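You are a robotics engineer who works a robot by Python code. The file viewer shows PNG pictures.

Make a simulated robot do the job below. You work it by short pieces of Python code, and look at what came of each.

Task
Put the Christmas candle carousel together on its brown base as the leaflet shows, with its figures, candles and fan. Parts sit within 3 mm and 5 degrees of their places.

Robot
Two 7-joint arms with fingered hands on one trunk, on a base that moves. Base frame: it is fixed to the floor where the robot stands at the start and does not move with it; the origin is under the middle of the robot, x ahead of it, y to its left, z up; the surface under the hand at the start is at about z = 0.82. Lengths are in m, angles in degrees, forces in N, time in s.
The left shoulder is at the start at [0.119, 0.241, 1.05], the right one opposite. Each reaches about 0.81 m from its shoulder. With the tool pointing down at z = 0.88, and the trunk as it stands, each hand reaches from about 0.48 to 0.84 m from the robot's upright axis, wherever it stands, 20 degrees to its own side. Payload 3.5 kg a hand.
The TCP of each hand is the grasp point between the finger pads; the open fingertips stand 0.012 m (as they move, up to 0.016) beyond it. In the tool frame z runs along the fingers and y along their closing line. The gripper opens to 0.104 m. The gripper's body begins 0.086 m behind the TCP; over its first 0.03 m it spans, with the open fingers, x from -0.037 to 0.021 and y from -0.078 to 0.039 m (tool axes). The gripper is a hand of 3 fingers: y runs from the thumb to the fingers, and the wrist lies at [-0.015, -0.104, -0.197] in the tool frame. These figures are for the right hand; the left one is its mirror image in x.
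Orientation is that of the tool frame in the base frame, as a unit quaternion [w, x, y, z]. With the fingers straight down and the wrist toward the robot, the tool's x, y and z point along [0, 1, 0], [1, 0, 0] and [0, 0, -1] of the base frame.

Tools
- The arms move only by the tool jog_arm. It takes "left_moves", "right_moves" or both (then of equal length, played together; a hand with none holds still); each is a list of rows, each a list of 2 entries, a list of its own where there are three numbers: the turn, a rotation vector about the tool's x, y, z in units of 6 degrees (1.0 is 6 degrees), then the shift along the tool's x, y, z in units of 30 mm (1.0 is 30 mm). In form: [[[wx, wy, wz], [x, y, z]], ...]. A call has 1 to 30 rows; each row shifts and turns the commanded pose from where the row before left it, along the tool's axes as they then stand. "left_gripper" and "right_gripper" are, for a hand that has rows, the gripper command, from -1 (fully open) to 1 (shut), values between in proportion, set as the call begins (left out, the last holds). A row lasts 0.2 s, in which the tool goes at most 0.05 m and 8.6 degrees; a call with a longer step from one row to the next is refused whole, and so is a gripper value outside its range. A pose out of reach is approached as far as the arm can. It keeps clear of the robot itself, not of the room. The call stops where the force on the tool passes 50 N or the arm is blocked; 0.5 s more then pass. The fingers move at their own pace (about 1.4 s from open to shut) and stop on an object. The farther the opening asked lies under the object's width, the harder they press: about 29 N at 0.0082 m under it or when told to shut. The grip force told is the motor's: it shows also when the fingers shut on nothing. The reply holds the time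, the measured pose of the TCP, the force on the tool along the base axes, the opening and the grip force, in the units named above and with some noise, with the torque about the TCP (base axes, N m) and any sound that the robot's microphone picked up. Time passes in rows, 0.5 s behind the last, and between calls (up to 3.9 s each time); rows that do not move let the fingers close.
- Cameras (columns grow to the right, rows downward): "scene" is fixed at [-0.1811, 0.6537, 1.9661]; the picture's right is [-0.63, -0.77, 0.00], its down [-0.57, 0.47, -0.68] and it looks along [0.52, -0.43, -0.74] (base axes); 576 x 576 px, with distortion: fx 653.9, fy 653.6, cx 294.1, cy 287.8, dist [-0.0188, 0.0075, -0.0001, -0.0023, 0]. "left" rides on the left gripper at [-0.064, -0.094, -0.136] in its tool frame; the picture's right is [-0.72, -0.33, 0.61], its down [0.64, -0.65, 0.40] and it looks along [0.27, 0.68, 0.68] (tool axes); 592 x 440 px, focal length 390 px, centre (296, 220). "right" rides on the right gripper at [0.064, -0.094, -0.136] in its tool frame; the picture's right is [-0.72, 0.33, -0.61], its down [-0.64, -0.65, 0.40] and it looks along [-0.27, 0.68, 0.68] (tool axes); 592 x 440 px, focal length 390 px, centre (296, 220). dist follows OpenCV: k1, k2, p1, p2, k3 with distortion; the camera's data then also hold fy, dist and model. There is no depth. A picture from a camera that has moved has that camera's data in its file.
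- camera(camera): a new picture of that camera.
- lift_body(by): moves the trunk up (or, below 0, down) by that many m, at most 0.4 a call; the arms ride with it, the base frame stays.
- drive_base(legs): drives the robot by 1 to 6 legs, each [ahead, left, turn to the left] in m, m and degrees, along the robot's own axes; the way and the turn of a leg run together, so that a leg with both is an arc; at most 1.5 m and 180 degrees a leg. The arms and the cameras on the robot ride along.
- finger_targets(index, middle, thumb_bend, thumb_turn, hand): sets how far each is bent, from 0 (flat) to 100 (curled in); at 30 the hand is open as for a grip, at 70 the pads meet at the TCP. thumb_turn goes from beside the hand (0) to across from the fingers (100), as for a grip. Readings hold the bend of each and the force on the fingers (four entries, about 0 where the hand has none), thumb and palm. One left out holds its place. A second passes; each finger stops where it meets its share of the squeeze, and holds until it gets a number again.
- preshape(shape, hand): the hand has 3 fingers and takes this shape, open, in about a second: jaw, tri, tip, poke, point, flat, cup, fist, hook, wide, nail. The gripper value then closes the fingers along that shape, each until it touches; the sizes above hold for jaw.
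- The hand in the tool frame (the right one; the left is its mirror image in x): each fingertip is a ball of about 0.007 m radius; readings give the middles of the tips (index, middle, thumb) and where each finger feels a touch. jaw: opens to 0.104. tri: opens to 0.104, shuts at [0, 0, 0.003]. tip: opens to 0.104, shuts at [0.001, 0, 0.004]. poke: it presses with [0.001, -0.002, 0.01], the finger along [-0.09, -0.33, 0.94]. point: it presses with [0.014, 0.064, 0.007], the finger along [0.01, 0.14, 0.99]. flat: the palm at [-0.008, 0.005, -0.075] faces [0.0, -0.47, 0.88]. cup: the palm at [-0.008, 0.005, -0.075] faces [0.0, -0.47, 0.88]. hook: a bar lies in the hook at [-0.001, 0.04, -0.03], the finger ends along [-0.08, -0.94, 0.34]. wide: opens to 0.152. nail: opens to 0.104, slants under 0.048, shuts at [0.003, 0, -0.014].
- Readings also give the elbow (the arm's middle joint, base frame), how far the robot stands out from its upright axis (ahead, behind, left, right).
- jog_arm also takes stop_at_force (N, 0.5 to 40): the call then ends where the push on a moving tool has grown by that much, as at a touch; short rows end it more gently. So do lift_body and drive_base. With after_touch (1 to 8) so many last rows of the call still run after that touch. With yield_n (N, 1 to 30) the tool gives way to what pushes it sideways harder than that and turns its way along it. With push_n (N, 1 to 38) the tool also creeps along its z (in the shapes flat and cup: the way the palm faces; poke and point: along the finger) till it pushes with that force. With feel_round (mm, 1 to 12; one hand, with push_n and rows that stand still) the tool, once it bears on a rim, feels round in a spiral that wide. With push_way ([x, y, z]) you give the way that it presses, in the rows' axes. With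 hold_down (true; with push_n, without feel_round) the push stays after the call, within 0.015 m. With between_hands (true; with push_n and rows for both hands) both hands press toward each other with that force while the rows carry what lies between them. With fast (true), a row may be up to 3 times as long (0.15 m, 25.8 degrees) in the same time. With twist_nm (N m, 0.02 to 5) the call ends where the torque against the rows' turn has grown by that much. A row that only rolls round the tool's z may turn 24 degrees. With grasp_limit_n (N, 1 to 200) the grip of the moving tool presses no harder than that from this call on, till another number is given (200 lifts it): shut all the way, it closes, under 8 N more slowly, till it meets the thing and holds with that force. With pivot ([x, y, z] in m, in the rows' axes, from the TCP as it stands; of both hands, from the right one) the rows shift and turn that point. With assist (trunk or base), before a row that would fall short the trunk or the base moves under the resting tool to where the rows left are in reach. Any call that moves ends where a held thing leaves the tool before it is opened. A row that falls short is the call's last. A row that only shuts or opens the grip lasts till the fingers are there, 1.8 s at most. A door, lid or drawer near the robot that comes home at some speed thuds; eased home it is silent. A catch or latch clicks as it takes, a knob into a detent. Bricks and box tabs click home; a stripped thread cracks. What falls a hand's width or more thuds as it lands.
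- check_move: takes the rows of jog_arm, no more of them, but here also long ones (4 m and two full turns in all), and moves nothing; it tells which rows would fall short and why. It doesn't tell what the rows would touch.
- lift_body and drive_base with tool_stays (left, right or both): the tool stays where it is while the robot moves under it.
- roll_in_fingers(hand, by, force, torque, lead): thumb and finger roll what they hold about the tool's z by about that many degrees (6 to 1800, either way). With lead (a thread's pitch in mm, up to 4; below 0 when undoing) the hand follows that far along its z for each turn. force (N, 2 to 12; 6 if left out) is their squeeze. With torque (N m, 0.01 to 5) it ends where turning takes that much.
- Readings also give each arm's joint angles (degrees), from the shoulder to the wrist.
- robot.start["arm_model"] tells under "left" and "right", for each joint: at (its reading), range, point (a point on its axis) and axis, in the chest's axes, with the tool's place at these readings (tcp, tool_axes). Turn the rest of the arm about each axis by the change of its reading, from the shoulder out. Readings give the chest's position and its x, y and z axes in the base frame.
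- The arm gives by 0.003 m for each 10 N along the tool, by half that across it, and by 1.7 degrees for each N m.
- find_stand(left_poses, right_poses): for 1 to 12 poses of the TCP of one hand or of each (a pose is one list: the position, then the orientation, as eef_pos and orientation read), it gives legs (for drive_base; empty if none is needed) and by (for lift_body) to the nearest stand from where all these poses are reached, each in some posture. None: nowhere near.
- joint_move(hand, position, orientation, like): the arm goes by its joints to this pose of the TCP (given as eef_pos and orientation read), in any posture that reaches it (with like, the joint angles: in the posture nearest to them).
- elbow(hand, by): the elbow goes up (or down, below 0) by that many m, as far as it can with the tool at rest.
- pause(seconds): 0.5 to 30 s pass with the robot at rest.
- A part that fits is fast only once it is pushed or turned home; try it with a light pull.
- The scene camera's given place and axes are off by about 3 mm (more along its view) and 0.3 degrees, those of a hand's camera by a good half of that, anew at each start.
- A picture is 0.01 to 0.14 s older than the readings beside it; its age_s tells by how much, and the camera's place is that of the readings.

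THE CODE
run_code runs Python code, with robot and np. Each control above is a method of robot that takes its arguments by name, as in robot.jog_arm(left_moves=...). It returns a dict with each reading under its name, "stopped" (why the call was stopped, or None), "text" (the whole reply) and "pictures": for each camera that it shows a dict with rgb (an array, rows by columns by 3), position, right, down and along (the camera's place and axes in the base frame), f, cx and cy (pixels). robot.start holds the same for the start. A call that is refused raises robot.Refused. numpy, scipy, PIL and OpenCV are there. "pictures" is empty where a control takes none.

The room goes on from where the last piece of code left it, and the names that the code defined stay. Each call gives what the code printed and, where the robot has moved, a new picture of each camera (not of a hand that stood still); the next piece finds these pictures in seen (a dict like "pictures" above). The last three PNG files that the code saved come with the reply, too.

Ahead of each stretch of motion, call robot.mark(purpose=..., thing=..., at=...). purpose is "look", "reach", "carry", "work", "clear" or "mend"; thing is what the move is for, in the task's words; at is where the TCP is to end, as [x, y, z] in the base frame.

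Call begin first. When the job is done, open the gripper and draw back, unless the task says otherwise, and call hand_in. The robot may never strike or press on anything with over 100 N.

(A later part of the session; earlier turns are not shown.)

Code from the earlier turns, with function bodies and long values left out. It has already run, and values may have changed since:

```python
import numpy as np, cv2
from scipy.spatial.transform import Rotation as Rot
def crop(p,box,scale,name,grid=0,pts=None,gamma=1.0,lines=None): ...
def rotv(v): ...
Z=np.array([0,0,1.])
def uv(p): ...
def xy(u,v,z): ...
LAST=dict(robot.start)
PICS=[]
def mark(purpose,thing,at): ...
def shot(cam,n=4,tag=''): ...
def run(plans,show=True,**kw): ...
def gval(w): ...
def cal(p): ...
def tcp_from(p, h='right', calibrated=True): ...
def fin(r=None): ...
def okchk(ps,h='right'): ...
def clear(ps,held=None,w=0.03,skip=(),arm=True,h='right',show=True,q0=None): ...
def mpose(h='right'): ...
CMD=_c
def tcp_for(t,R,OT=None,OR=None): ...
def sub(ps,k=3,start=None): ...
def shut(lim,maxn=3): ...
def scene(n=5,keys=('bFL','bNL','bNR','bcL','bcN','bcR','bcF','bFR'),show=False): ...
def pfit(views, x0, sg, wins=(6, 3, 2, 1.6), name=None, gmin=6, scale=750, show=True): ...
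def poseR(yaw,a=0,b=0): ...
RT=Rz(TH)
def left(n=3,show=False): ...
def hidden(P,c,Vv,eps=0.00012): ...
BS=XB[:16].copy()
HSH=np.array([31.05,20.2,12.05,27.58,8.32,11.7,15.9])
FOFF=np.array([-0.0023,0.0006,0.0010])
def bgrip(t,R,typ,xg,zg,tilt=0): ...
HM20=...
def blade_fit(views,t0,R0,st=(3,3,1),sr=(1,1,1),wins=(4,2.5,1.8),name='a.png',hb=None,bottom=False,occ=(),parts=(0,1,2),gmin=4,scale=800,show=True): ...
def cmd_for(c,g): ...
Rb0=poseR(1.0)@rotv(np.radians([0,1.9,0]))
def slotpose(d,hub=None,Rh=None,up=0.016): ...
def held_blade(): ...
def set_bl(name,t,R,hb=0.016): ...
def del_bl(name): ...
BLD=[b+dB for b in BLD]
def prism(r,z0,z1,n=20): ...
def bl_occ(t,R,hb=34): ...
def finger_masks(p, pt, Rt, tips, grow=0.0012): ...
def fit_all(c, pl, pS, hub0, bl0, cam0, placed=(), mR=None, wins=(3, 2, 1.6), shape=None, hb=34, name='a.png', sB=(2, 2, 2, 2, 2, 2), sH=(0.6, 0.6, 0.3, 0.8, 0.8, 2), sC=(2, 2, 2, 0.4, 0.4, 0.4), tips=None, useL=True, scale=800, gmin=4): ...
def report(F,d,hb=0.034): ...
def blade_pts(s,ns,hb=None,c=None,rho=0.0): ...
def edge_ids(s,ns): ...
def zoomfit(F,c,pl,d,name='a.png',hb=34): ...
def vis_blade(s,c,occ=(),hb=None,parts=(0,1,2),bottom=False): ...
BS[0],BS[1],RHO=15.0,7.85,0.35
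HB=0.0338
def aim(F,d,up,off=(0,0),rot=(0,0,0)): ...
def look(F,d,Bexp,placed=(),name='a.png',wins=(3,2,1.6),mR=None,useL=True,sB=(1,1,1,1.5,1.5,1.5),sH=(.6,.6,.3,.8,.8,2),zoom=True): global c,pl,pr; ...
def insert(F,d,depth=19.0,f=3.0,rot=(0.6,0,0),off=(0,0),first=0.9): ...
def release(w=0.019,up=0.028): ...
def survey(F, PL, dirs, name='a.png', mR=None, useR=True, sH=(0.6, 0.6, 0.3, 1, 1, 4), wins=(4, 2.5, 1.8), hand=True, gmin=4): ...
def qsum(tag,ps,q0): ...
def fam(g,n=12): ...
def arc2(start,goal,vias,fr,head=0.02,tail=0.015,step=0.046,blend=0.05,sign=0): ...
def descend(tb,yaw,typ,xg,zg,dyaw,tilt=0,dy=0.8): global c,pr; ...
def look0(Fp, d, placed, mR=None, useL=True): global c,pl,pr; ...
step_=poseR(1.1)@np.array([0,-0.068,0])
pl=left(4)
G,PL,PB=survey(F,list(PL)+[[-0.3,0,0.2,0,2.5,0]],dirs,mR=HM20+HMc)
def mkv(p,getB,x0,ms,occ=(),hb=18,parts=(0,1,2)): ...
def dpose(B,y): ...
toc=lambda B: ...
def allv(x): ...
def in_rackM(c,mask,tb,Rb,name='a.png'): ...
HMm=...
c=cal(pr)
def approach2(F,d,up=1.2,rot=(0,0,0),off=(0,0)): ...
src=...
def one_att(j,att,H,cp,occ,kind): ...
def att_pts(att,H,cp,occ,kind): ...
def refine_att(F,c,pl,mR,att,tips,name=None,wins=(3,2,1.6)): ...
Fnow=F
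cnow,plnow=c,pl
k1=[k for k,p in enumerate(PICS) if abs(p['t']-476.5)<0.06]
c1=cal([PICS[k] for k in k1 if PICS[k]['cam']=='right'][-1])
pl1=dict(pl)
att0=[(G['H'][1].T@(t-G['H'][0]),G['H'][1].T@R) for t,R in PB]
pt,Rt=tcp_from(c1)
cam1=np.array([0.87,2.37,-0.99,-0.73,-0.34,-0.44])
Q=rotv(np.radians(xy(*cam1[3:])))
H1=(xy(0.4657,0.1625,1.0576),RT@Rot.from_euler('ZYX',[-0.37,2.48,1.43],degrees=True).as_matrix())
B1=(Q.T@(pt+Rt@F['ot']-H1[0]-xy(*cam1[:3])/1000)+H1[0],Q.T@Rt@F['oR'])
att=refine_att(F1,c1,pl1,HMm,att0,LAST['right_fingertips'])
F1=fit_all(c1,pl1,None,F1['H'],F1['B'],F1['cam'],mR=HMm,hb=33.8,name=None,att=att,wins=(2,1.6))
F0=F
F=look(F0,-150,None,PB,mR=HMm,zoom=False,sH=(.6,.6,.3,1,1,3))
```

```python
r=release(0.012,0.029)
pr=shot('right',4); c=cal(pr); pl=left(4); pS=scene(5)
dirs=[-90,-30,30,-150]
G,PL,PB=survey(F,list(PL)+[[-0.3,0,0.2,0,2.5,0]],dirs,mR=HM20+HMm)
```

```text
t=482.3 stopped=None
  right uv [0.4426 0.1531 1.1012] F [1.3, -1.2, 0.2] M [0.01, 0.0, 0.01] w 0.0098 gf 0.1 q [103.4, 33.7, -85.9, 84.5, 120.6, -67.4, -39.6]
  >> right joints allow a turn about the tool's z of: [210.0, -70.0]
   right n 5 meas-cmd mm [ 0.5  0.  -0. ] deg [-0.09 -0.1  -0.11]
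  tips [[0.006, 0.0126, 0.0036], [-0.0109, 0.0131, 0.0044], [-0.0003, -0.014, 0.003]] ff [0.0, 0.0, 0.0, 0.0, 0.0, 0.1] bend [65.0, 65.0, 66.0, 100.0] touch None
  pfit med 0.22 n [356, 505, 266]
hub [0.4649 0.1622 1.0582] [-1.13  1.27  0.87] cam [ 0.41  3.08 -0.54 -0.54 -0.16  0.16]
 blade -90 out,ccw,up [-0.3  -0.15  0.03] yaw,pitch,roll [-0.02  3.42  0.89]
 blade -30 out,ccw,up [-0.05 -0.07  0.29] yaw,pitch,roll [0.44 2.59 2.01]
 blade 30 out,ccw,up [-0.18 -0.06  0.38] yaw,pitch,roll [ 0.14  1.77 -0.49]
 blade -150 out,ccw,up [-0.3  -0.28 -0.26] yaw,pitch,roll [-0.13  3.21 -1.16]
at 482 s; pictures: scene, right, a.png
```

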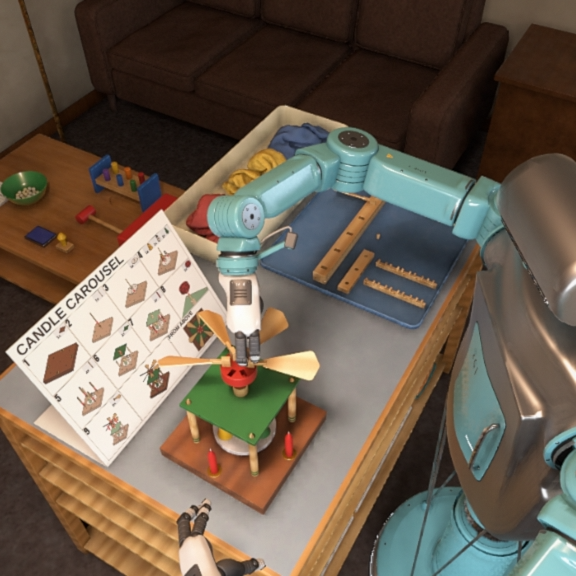

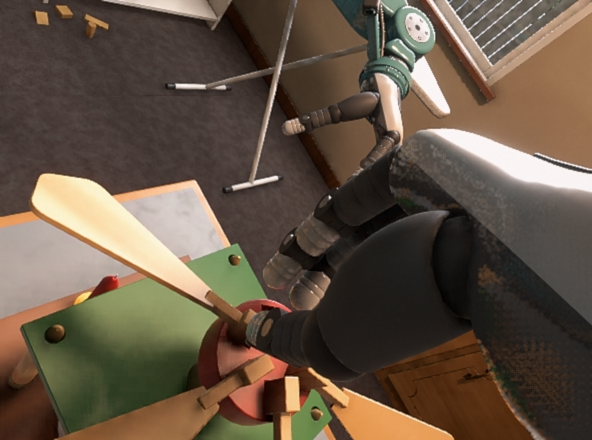

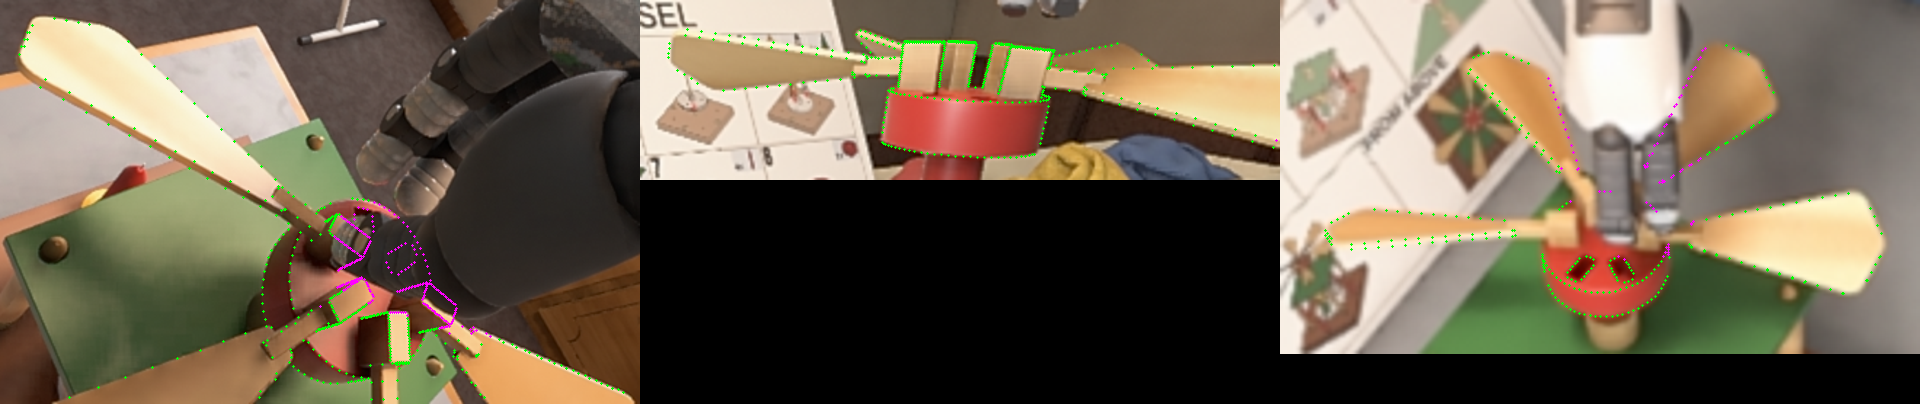

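```python
HUBP,HUBR=G['H']
for i,B in enumerate(PB): set_bl('f%d'%i,*B,hb=0.018)
BLD[3]=xy(0.5478,-0.4971,0.8692)
for i in range(4,6): BLD[i]=BLD[3]+step_*(i-3); set_bl('bl%d'%i,BLD[i],Rb0,hb=0.018)
gB=bgrip(BLD[4],poseR(2.1)@rotv(np.radians([0,1.9,0])),'M',5,-7.5); hv=(gB[0]+Z*0.023,gB[1]); q0=np.array(LAST['right_joint angles'],float)
ps=arc2(CMD['right'],hv,[xy(0.50,0.02,1.117),xy(0.575,-0.17,0.995),xy(0.57,-0.44,0.935)],(0.25,0.5,0.85),head=0.012,tail=0.022,blend=0.04,sign=-1,step=0.048)
qsum('',ps,q0); ok=okchk(ps); m1=clear(sub(ps)[3:-6],None,0.02,arm=False); m2=clear(ps,None,0.02)
if ok and m1>0.015:
    mark('reach','blade',gB[0])
    r=run({'right':ps},right_gripper=gval(0.019)); fin()
    pr=shot('right',3); c=cal(pr)
    tb,Rb=blade_fit([(c,HM20)],BLD[4],Rb0,st=(2,2,1),wins=(8,5,3,2),hb=17,name=None,parts=(1,2))
    tb,Rb,o_,R_=in_rackM(c,HM20,tb,Rb)
```

```text
n 29 J2max 107.0 dq 9.0 margin 17.0 J4 minJ6 56.0 err 0.0033 self 0.127 [ 106.  103. -122.   85.   54.  -81.  113.]
clear: hand-f3 24@0, hand-f3k 24@1, hand-f0 25@8, hand-f0k 25@0, hand-f1k 30@3, hand-f0s 31@0
clear: hand-bl4 10@28, hand-bl4k 12@28, hand-bl4s 18@28, hand-brack 23@28, hand-f3 24@0, hand-f0k 24@0
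t=488.5 stopped=None
  right uv [ 0.5559 -0.5639  0.8874] F [-0.2, 0.4, -0.4] M [-0.03, 0.01, -0.01] w 0.0153 gf 0.0 q [102.6, 102.2, -119.6, 84.7, 55.0, -80.0, 113.7]
  >> right joints allow a turn about the tool's z of: [60.0, -70.0]
   right n 29 meas-cmd mm [-0.4 -0.7 -0.7] deg [ 0.01 -0.07 -0.25]
  tips [[0.0064, 0.0161, 0.0041], [-0.0112, 0.0166, 0.0044], [-0.0003, -0.0167, 0.0036]] ff [0.0, 0.0, 0.0, 0.0, 0.1, 0.0] bend [63.0, 62.0, 64.0, 100.0] touch None
  pfit med 0.10 n [67]
blade [ 0.549  -0.5642  0.8693] yaw/pitch/roll [1.04 1.48 0.03] sd [0.11 0.24 0.38 0.14 0.3  0.18]
  pfit med 0.04 n [41]
rack [ 0.5473 -0.5642  0.8498] yaw 1.14 w 33.6 sd [0.17 0.32 0.12 0.01] height under tcp 38.66
  pfit med 0.13 n [93]
blade [ 0.5489 -0.5644  0.869 ] yaw/pitch/roll [1.21 1.17 0.1 ] sd [0.09 0.15 0.23 0.13 0.25 0.14]
in hand [-5.   -1.36 18.75] [-0.66 -0.63 -0.03]
at 488 s; pictures: scene, right, a.png
```

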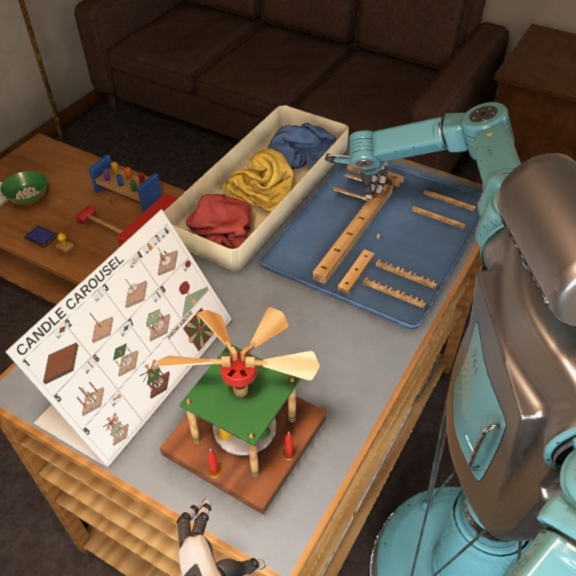

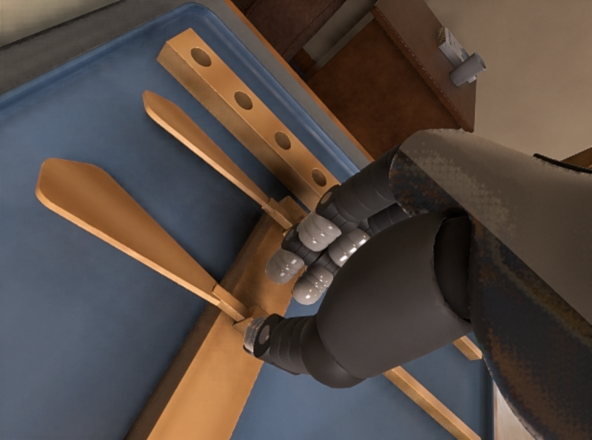

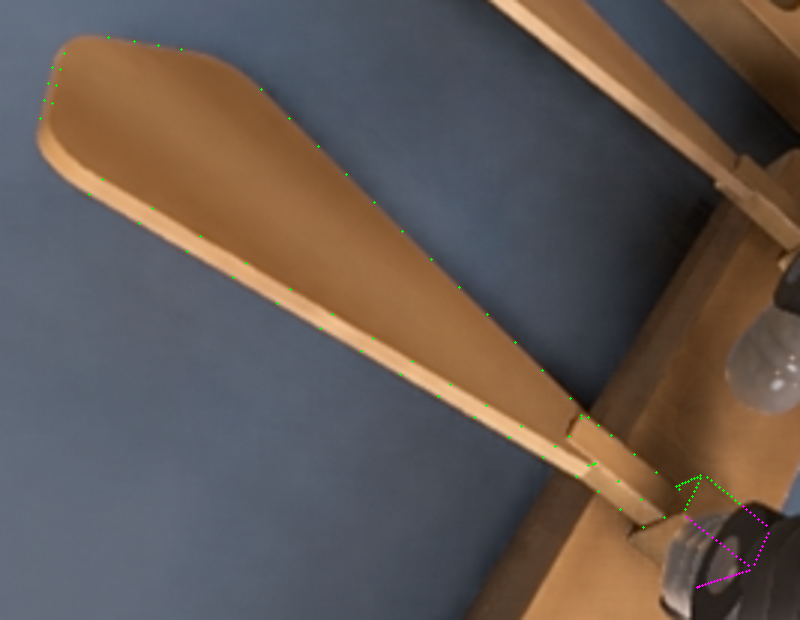

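```python
descend(tb,1.1,'M',4.6,-8.2,1.0,dy=0.5)
tb2,Rb2,o_,R_=in_rackM(c,HM20,tb,Rb,name=None); e=(o_-FOFF)*1000
if abs(e[0]+4.6)<1.3 and abs(e[1]+0.8)<1.5 and -6.7<e[2]<-4:
    shut(12); pr=shot('right',3); c=cal(pr); tb3,Rb3,BOT,BOR=in_rackM(c,HMm,tb2,Rb2,name=None)
crop(pr,(200,220,360,360),6.5,'b.png',gamma=0.7)
```

```text
[ -1.2   0.8 -23.9]
t=490.1 stopped=None
  right uv [ 0.5549 -0.564   0.8642] F [0.8, 0.1, 1.5] M [0.01, -0.05, 0.01] w 0.0154 gf 0.1 q [100.6, 99.6, -123.7, 82.9, 56.3, -75.4, 116.7]
  >> right joints allow a turn about the tool's z of: [60.0, -70.0]
   right n 6 meas-cmd mm [-0.2 -0.4  0. ] deg [-0.05  0.16  0.03]
  tips [[0.0064, 0.0161, 0.0041], [-0.0112, 0.0166, 0.0044], [-0.0003, -0.0167, 0.0036]] ff [0.7, 0.0, 0.0, 0.0, 0.1, 0.0] bend [63.0, 62.0, 64.0, 100.0] touch [[0.0108, 0.0172, 0.0127], None, None]
  pfit med 0.04 n [42]
rack [ 0.5468 -0.5644  0.8502] yaw 1.19 w 33.6 sd [0.15 0.25 0.11 0.01] height under tcp 15.05
  pfit med 0.20 n [104]
blade [ 0.5484 -0.5645  0.8689] yaw/pitch/roll [1.52 1.03 0.08] sd [0.09 0.14 0.19 0.12 0.22 0.16]
in hand [-4.73  0.13 -4.42] [-0.88 -1.06  0.27]
t=491.0 stopped=None
  right uv [ 0.5548 -0.5644  0.8645] F [0.4, -0.5, 2.2] M [0.01, 0.0, -0.02] w 0.0008 gf 12.2 q [100.6, 99.7, -123.6, 82.9, 56.3, -75.4, 116.7]
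  >> right joints allow a turn about the tool's z of: [60.0, -70.0]
   right n 2 meas-cmd mm [-0.2 -0.8  0.3] deg [-0.    0.06 -0.04]
  tips [[0.0057, 0.0083, 0.0045], [-0.0109, 0.0101, 0.0041], [-0.0001, -0.0099, 0.0042]] ff [4.7, 1.6, 0.0, 0.1, 4.5, 0.0] bend [67.0, 68.0, 69.0, 100.0] touch [[0.0072, 0.0047, 0.0063], [-0.0106, 0.0039, 0.0053], [-0.0004, -0.0043, 0.0029]]
  pfit med 0.07 n [43]
rack [ 0.5469 -0.5645  0.8503] yaw 1.19 w 33.6 sd [0.16 0.27 0.11 0.01] height under tcp 15.23
  pfit med 0.11 n [70]
blade [ 0.5484 -0.5634  0.8693] yaw/pitch/roll [ 1.22  1.06 -1.14] sd [0.09 0.18 0.24 0.12 0.23 0.16]
in hand [-4.64 -1.35 -4.58] [-1.18 -1.02 -0.92]
at 491 s; pictures: scene, right, b.png
```

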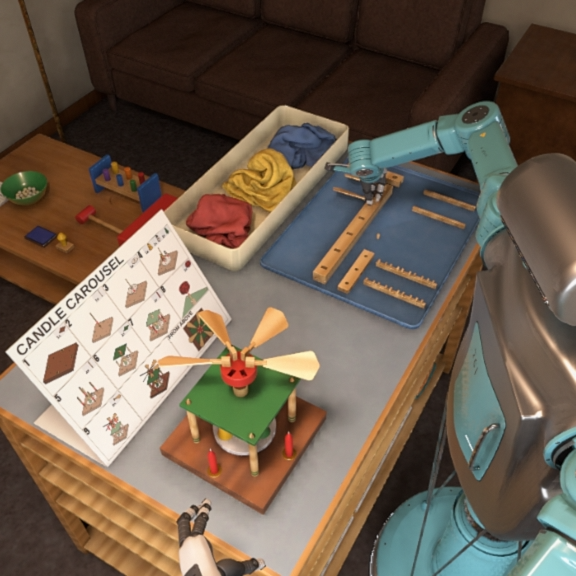

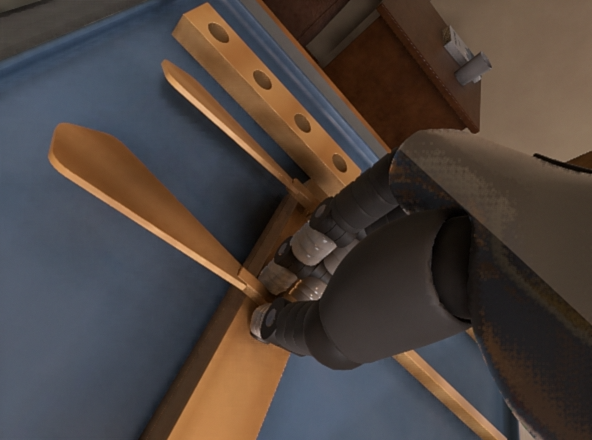

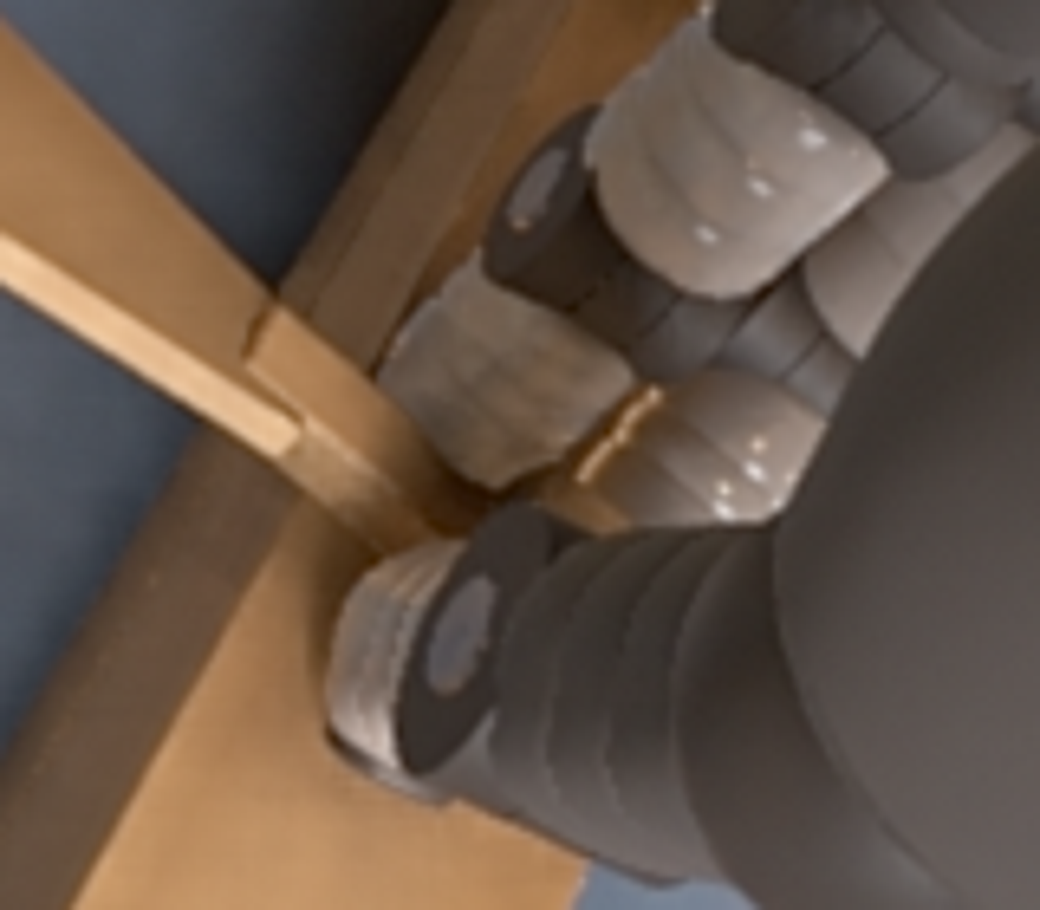

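```python
del_bl('bl4'); BOT=BOT+np.array([-0.0009,0.0005,0.0013])
def carry_path2(d,vias,fr,sign=0,up=0.023,tail=0.016,step=0.048):
    ts,Rs=slotpose(d,up=HB+up); goal=tcp_for(ts,Rs,BOT,BOR); p0,R0=CMD['right']
    pre=[(p0+Z*h,R0) for h in (0.002,0.008,0.019,0.031)]
    ps=arc2(pre[-1],goal,vias,fr,head=0.012,tail=tail,blend=0.04,sign=sign,step=step)
    return goal,pre+ps
goal,ps=carry_path2(150,[xy(0.575,-0.44,0.96),xy(0.56,-0.20,1.06),xy(0.48,0.0,1.148)],(0.15,0.5,0.85),sign=1)
qsum('',ps,np.array(LAST['right_joint angles'],float)); ok=okchk(ps); m1=clear(sub(ps)[15:-6],held_blade(),0.006,arm=False); m2=clear(ps[4:],held_blade(),0.006)
if ok and m1>0.015 and len(ps)<=30:
    mark('carry','blade',goal[0]-Z*0.0386)
    r=run({'right':ps}); fin()
    Fp=dict(G); Fp['ot'],Fp['oR']=BOT,BOR; ATT=[(G['H'][1].T@(t-G['H'][0]),G['H'][1].T@R) for t,R in PB]
    F=look0(Fp,150,PB,mR=HMm)
```

```text
n 26 J2max 105.0 dq 7.0 margin 13.0 J4 minJ6 69.0 err 0.0029 self 0.120 [111.  31. -89. 103.  77. -69.  50.]
clear: held-f0k 24@56, held-f3k 26@56, held-f0 27@40, held-f3 28@55, held-brack 30@0, held-f0s 31@56
clear: held-f3k 10@21, held-f2k 20@21, held-f0k 21@21, held-hubb 22@21, held-f3s 23@21, held-brack 25@0
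t=496.7 stopped=None
  right uv [0.4417 0.1754 1.1138] F [0.1, 0.4, -0.7] M [0.01, -0.06, -0.02] w 0.0011 gf 12.3 q [110.4, 31.1, -89.6, 103.7, 76.9, -69.1, 49.9]
  >> right joints allow a turn about the tool's z of: [140.0, -120.0]
   right n 26 meas-cmd mm [-1.4  0.  -0.1] deg [0.14 0.17 0.04]
  tips [[0.0063, 0.0081, 0.0037], [-0.011, 0.0097, 0.0036], [0.0, -0.0094, 0.0031]] ff [8.1, 4.7, 0.0, 0.1, 12.5, 0.0] bend [69.0, 69.0, 70.0, 100.0] touch [[0.0066, 0.0036, 0.0037], [-0.0109, 0.0045, 0.0043], [0.0002, -0.0035, 0.0035]]
  pfit med 0.25 n [80]
  pfit med 0.19 n [92]
blade [0.4471 0.1735 1.1173] yaw/pitch/roll [148.61  -1.39   1.69] sd [0.14 0.07 0.12 0.1  0.22 0.16]
  pfit med 0.32 n [391]
  pfit med 0.22 n [387, 449]
hub [0.4652 0.1617 1.0581] [-1.15  1.22  0.83] cam [ 0.1   2.27 -0.6   0.01  0.3   0.19]
tenon end in slot frame (out,ccw,up) [ 2.39  2.32 25.34] yaw/pitch/roll [-0.44  0.3   2.05] sd [0.22 0.27 0.05 0.12 0.1  0.07]
in hand [-4.19 -0.3  -4.73] [-1.52 -0.67  1.33]
at 497 s; pictures: scene, right, b.png, a.png
```

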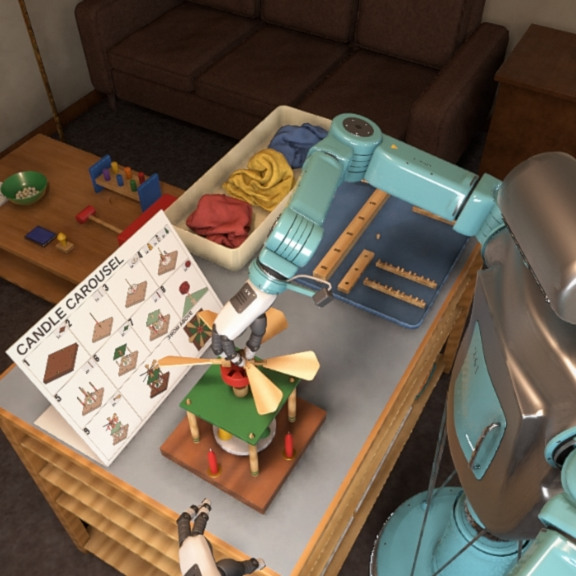

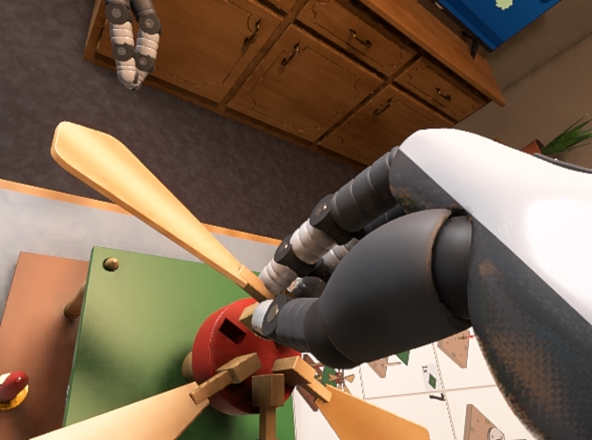

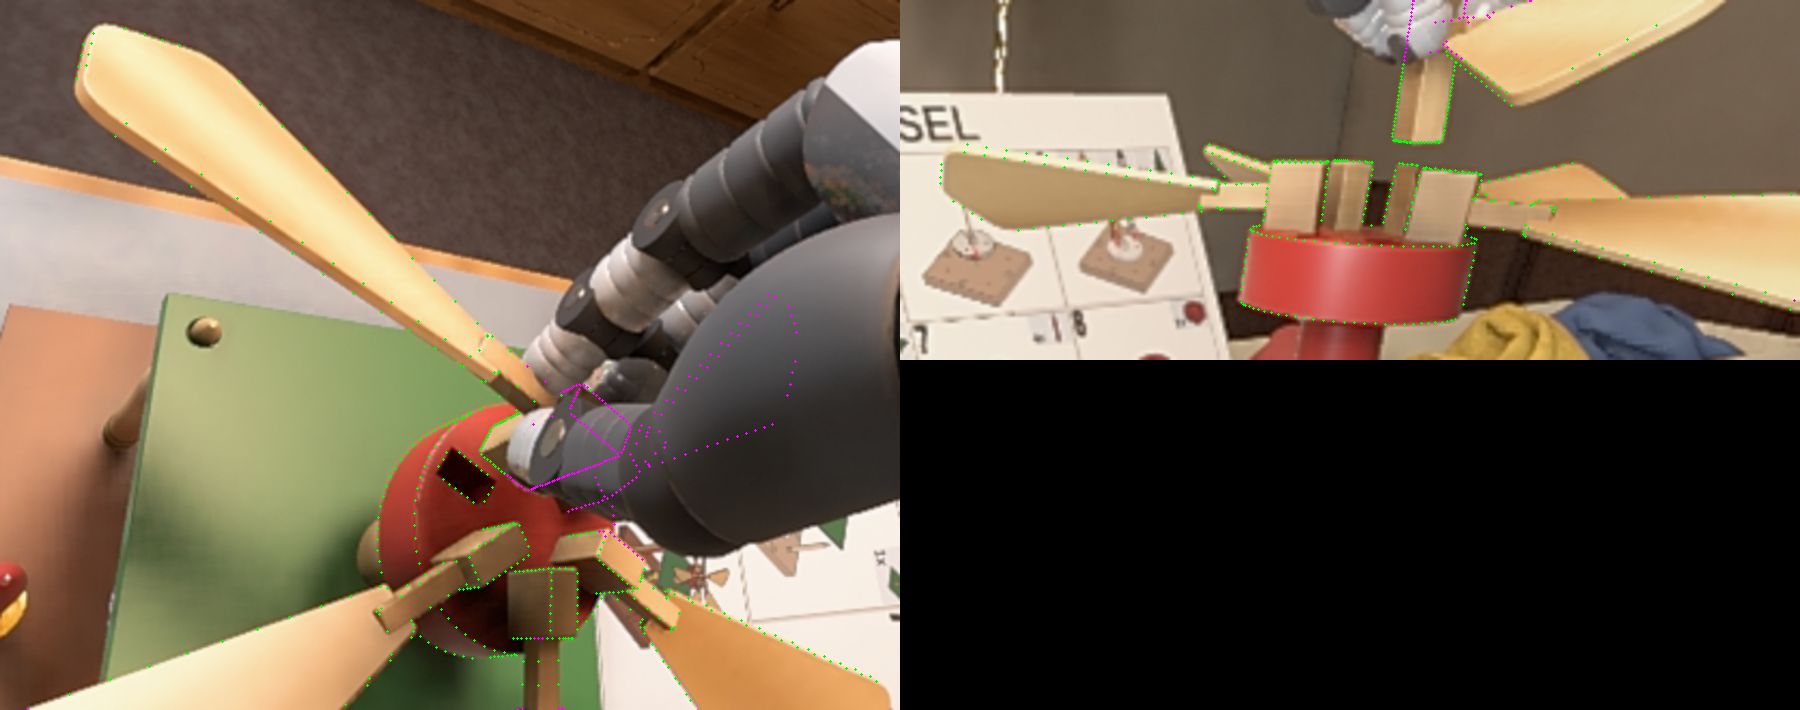

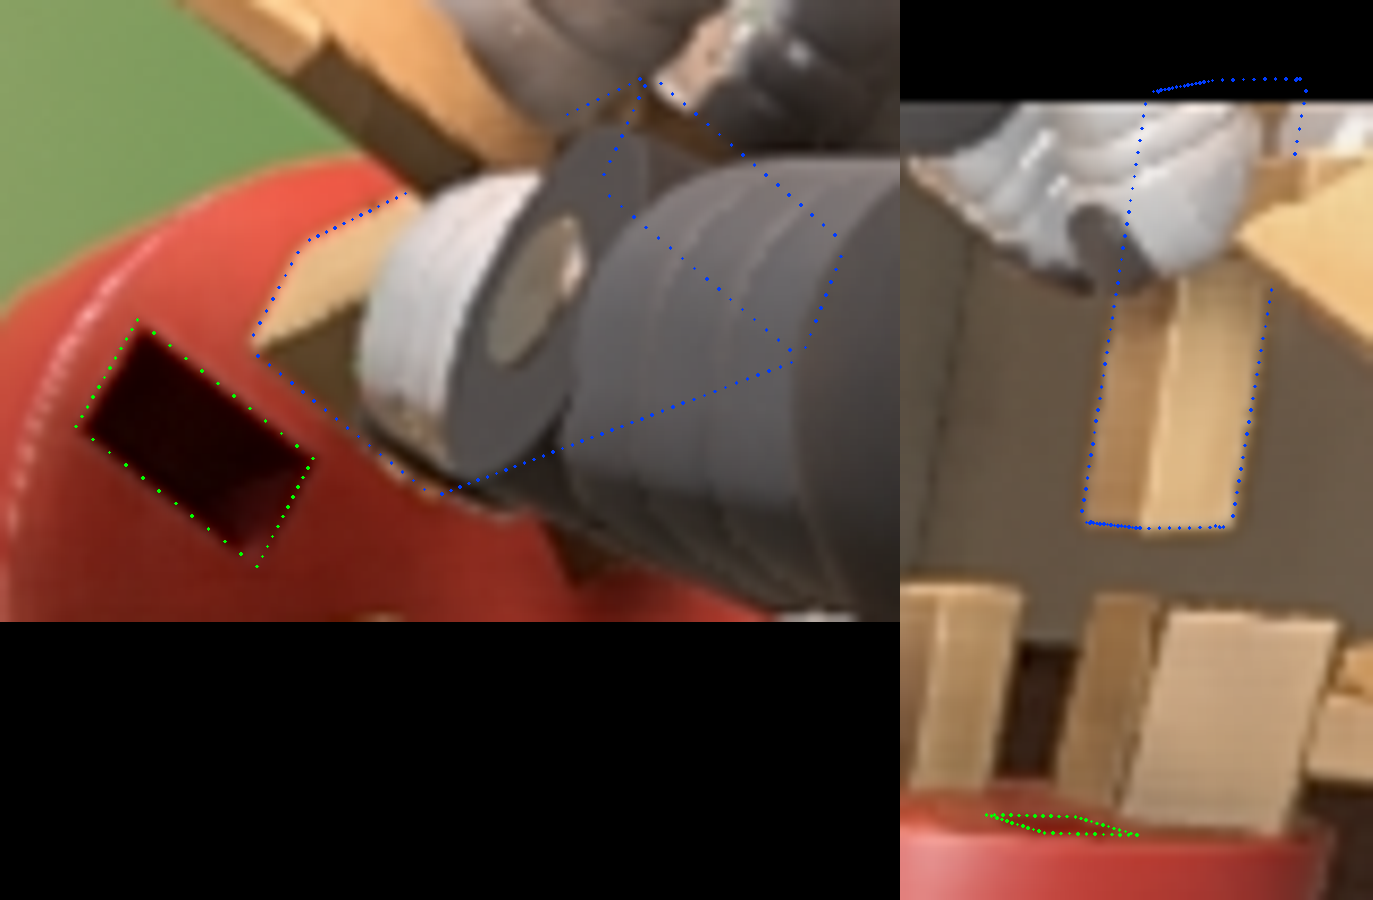

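```python
def relax(F,d,n=2,mR=None):
    global ATT
    for k in range(n):
        ATT=refine_att(F,c,pl,mR,ATT,LAST['right_fingertips'],wins=(2.5,1.6))
        F=fit_all(c,pl,None,F['H'],F['B'],F['cam'],mR=mR,hb=33.8,name=None,wins=(2,1.6)); F['e'],F['a']=report(F,d,HB)
    return F
F=relax(F,150,2,HMm); zoomfit(F,c,pl,150,'c.png')
r=approach2(F,150,1.1)
F=look(F,150,None,PB,mR=HMm,sH=(.15,.15,.1,.2,.2,.3))
```

```text
att 0 [-0.15 -0.17 -0.09  2.12  0.19  0.09]
 att 1 [-0.12  0.28 -0.   -0.36  0.02 -0.45]
 att 2 [ 0.06 -0.13  0.08 -0.05  0.15 -0.77]
 att 3 [ 0.05  0.   -0.21 -0.05 -0.19  0.11]
  pfit med 0.20 n [387, 448]
hub [0.4651 0.1618 1.0581] [-1.13  1.23  0.87] cam [ 0.2   2.22 -0.51 -0.05  0.18  0.14]
tenon end in slot frame (out,ccw,up) [ 2.34  2.28 25.31] yaw/pitch/roll [-0.48  0.31  2.08] sd [0.21 0.26 0.05 0.12 0.1  0.07]
in hand [-4.13 -0.31 -4.75] [-1.6  -0.55  1.31]
 att 0 [-0.03 -0.06 -0.02  0.75  0.07 -0.01]
 att 1 [-0.06  0.01 -0.01 -0.1  -0.03 -0.05]
 att 2 [ 0.09 -0.09 -0.01 -0.03  0.02 -0.03]
 att 3 [-0.03 -0.01 -0.01  0.05 -0.02  0.02]
  pfit med 0.20 n [389, 448]
hub [0.465  0.1618 1.0581] [-1.1   1.24  0.91] cam [ 0.22  2.18 -0.46 -0.08  0.09  0.09]
tenon end in slot frame (out,ccw,up) [ 2.32  2.26 25.29] yaw/pitch/roll [-0.52  0.32  2.1 ] sd [0.21 0.26 0.05 0.12 0.1  0.07]
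in hand [-4.07 -0.33 -4.77] [-1.66 -0.46  1.29]
[  2.18   0.05 -24.21]
t=498.2 stopped=None
  right uv [0.4441 0.1757 1.0885] F [0.0, 0.1, -1.0] M [-0.04, 0.0, 0.03] w 0.001 gf 12.4 q [107.3, 32.7, -90.9, 106.5, 71.3, -65.9, 51.9]
  >> right joints allow a turn about the tool's z of: [150.0, -120.0]
   right n 5 meas-cmd mm [-0.3  0.  -1. ] deg [-0.12 -0.06  0.08]
  tips [[0.0063, 0.0081, 0.0037], [-0.011, 0.0097, 0.0036], [0.0, -0.0094, 0.0031]] ff [8.0, 4.7, 0.0, 0.1, 12.5, 0.1] bend [69.0, 69.0, 70.0, 100.0] touch [[0.0061, 0.0041, 0.0037], [-0.0113, 0.004, 0.0038], [-0.0001, -0.0037, 0.0028]]
  pfit med 0.30 n [326]
  pfit med 0.23 n [309, 328]
hub [0.4651 0.1617 1.0581] [-1.06  1.24  0.92] cam [ 1.14  0.67  0.7   0.15 -0.01  0.02]
tenon end in slot frame (out,ccw,up) [-0.24 -0.63  0.14] yaw/pitch/roll [-0.15  0.49  0.03] sd [0.11 0.13 0.06 0.11 0.08 0.07]
in hand [-3.94 -0.54 -4.93] [-1.83 -0.23  0.93]
at 498 s; pictures: scene, right, c.png, b.png, a.png
```

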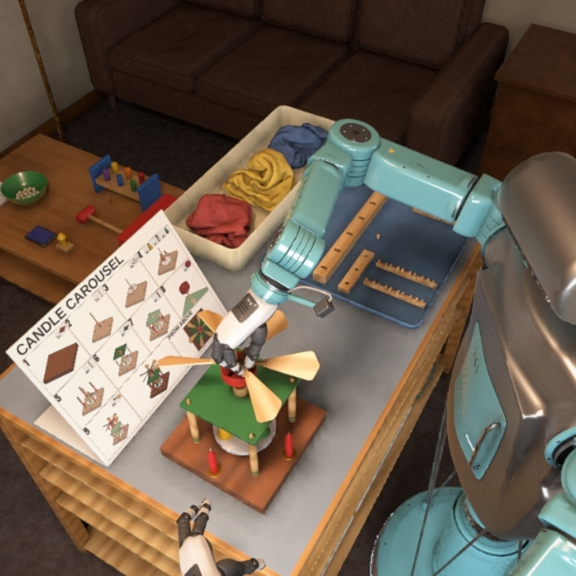

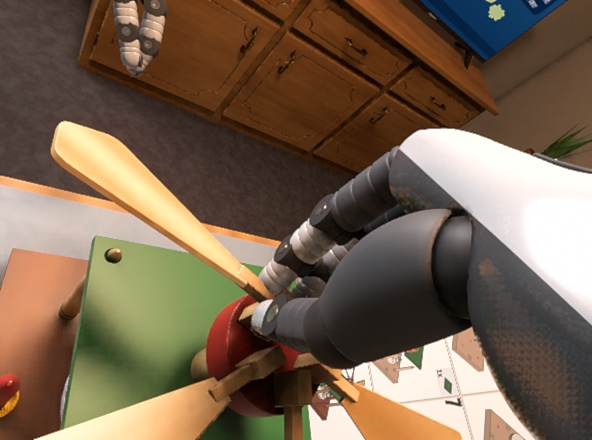

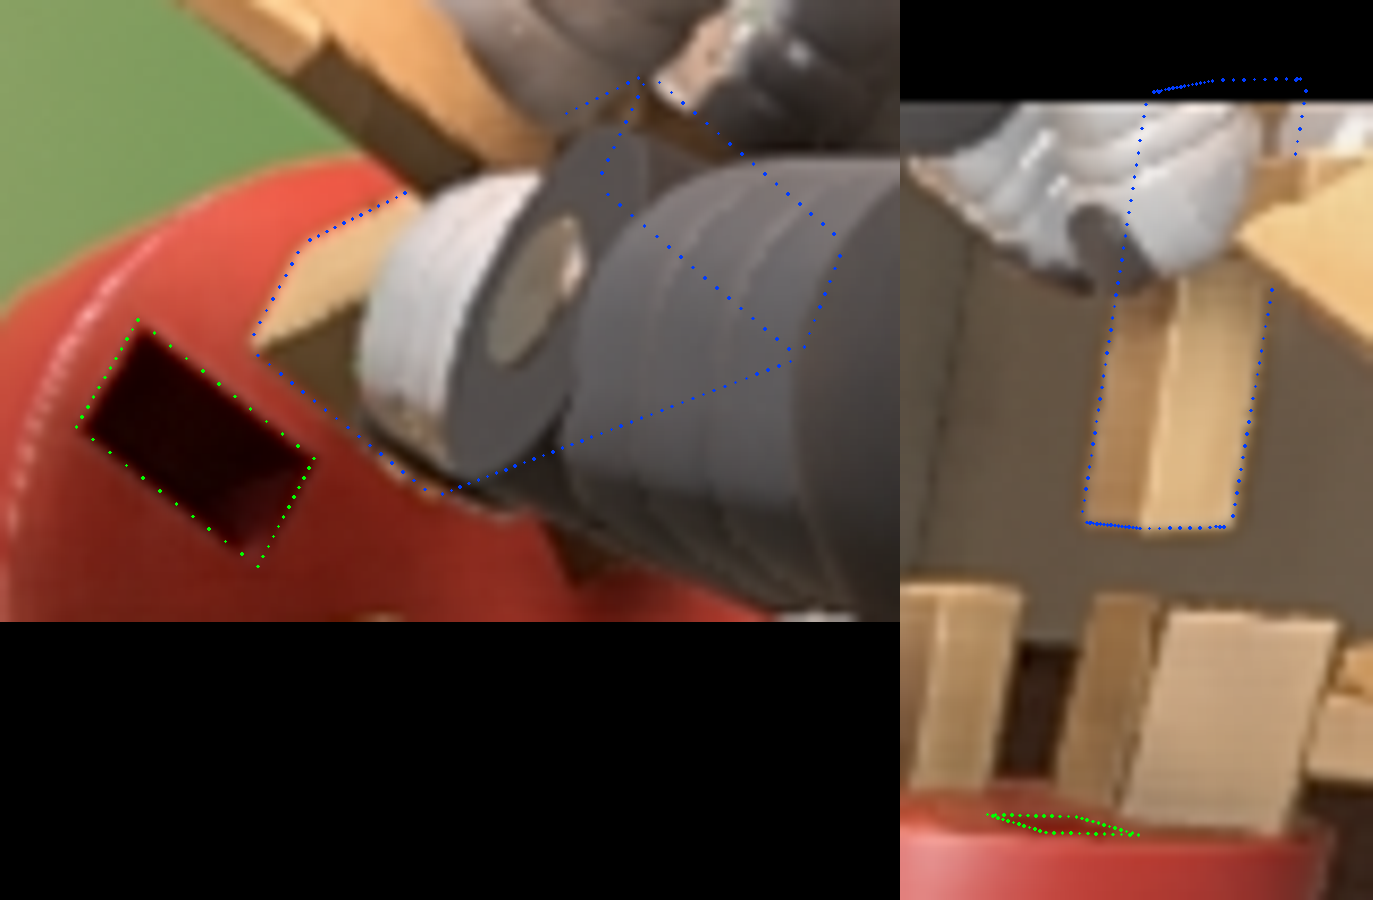

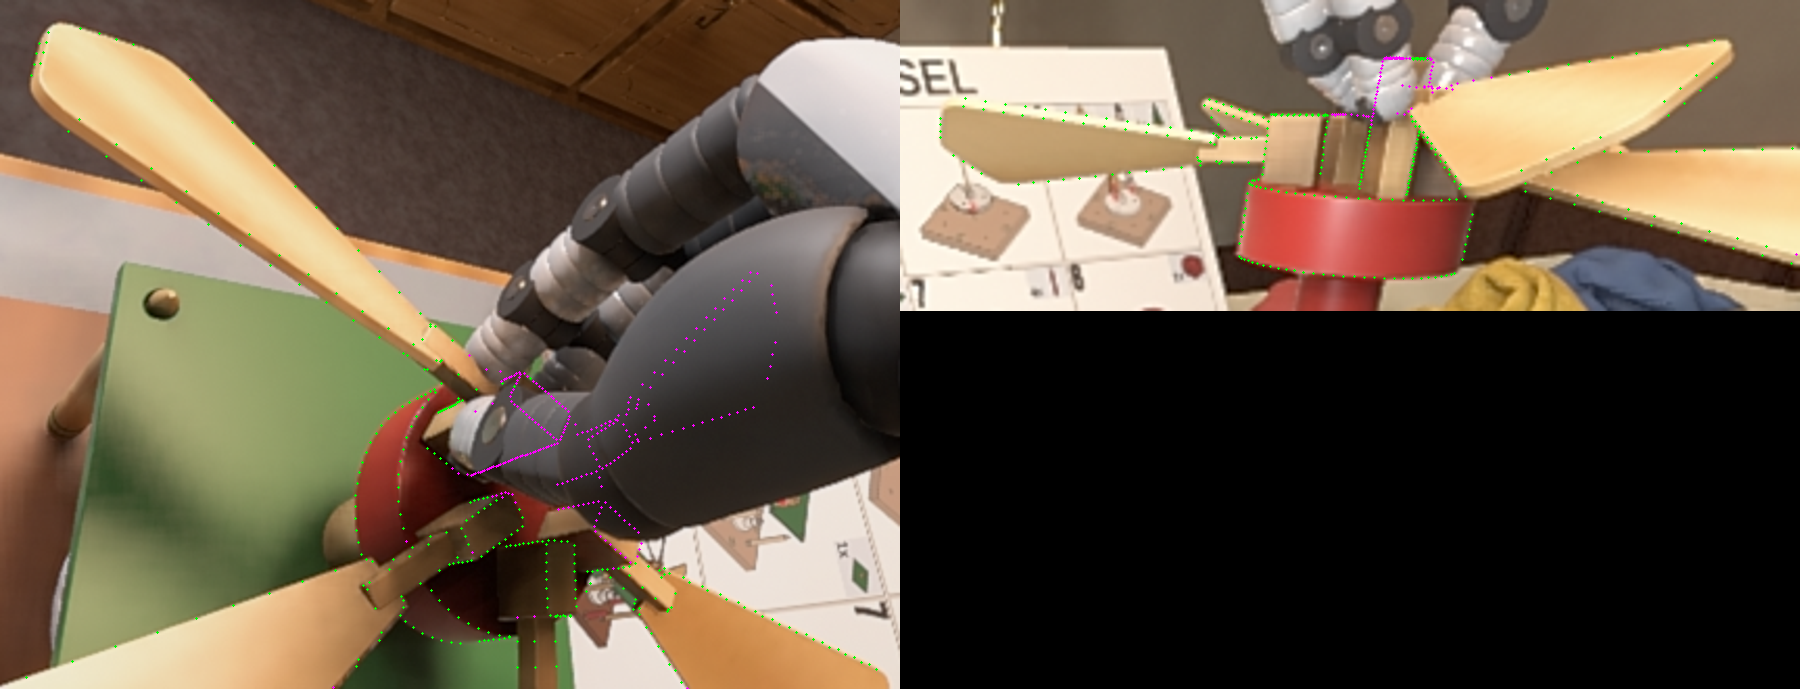

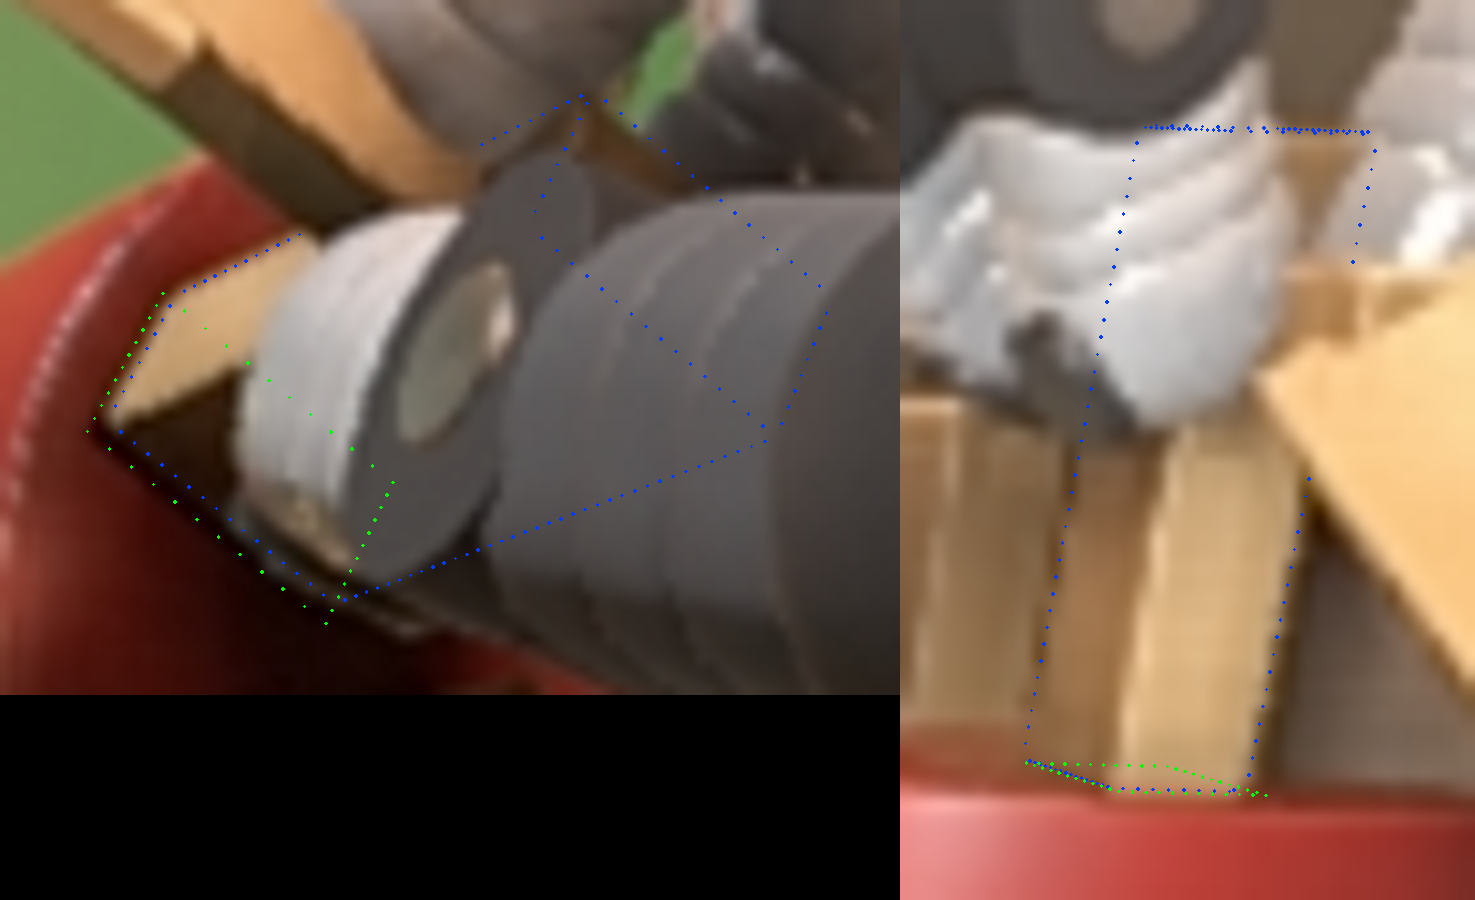

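```python
def insert2(F,d,depth=18.0,f=3.0,rot=(0,0,0),off=(0,0),h0=0.6):
    g,_=aim(F,d,h0,off,rot); ax=slotpose(d,*F['H'])[1][:,2]
    ds=[0,0.1,0.6,1.6,3]+list(np.arange(6,depth+h0,3.5))+[depth+h0]
    ps=[(g[0]-ax*s/1000,g[1]) for s in ds]; z0=mpose('right')[0][2]
    r=run({'right':ps},stop_at_force=f); fin(); print('sank',round((z0-mpose('right')[0][2])*1000-F['e'][2],1)); return r
r=insert2(F,150,rot=(0,0.2,0),h0=0.5)
F0=F; F=look(F0,150,None,PB,mR=HMm,zoom=False,sH=(.6,.6,.3,1,1,3))
```

```text
t=501.1 stopped=stopped in row 10 (right hand): the force on the tool changed by as much as was asked; the commanded pose now lies on the row's line, as far along as the tool got
  right uv [0.4439 0.1762 1.0727] F [-0.4, 0.3, 1.7] M [0.02, -0.01, -0.01] w 0.001 gf 12.3 q [107.2, 33.1, -93.0, 107.4, 69.8, -63.6, 53.5]
  >> right joints allow a turn about the tool's z of: [150.0, -130.0] | stopped in row 10 (right hand): the force on the tool changed by as much as was asked; the commanded pose now lies on the row's line, as far along as the tool got
   right n 10 meas-cmd mm [-0.4  1.   2.1] deg [ 0.19 -0.1  -0.13]
   (resync)
  tips [[0.0063, 0.0081, 0.0037], [-0.011, 0.0097, 0.0036], [0.0, -0.0094, 0.0031]] ff [8.9, 4.9, 0.0, 0.1, 12.7, 0.0] bend [69.0, 69.0, 70.0, 100.0] touch [[0.0066, 0.0043, 0.0048], [-0.0114, 0.0044, 0.0042], [-0.0001, -0.0034, 0.0029]]
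sank 15.1
  pfit med 0.28 n [245]
  pfit med 0.22 n [246, 258]
hub [0.4656 0.1622 1.058 ] [-1.3   0.5   0.18] cam [-0.43  1.81  0.07  0.14 -0.2  -0.01]
tenon end in slot frame (out,ccw,up) [  0.04  -0.19 -15.98] yaw/pitch/roll [ 0.   -0.49 -0.71] sd [0.25 0.29 0.08 0.13 0.09 0.08]
in hand [-3.96 -0.46 -4.81] [-1.89  0.25  0.61]
at 501 s; pictures: scene, right, b.png
```

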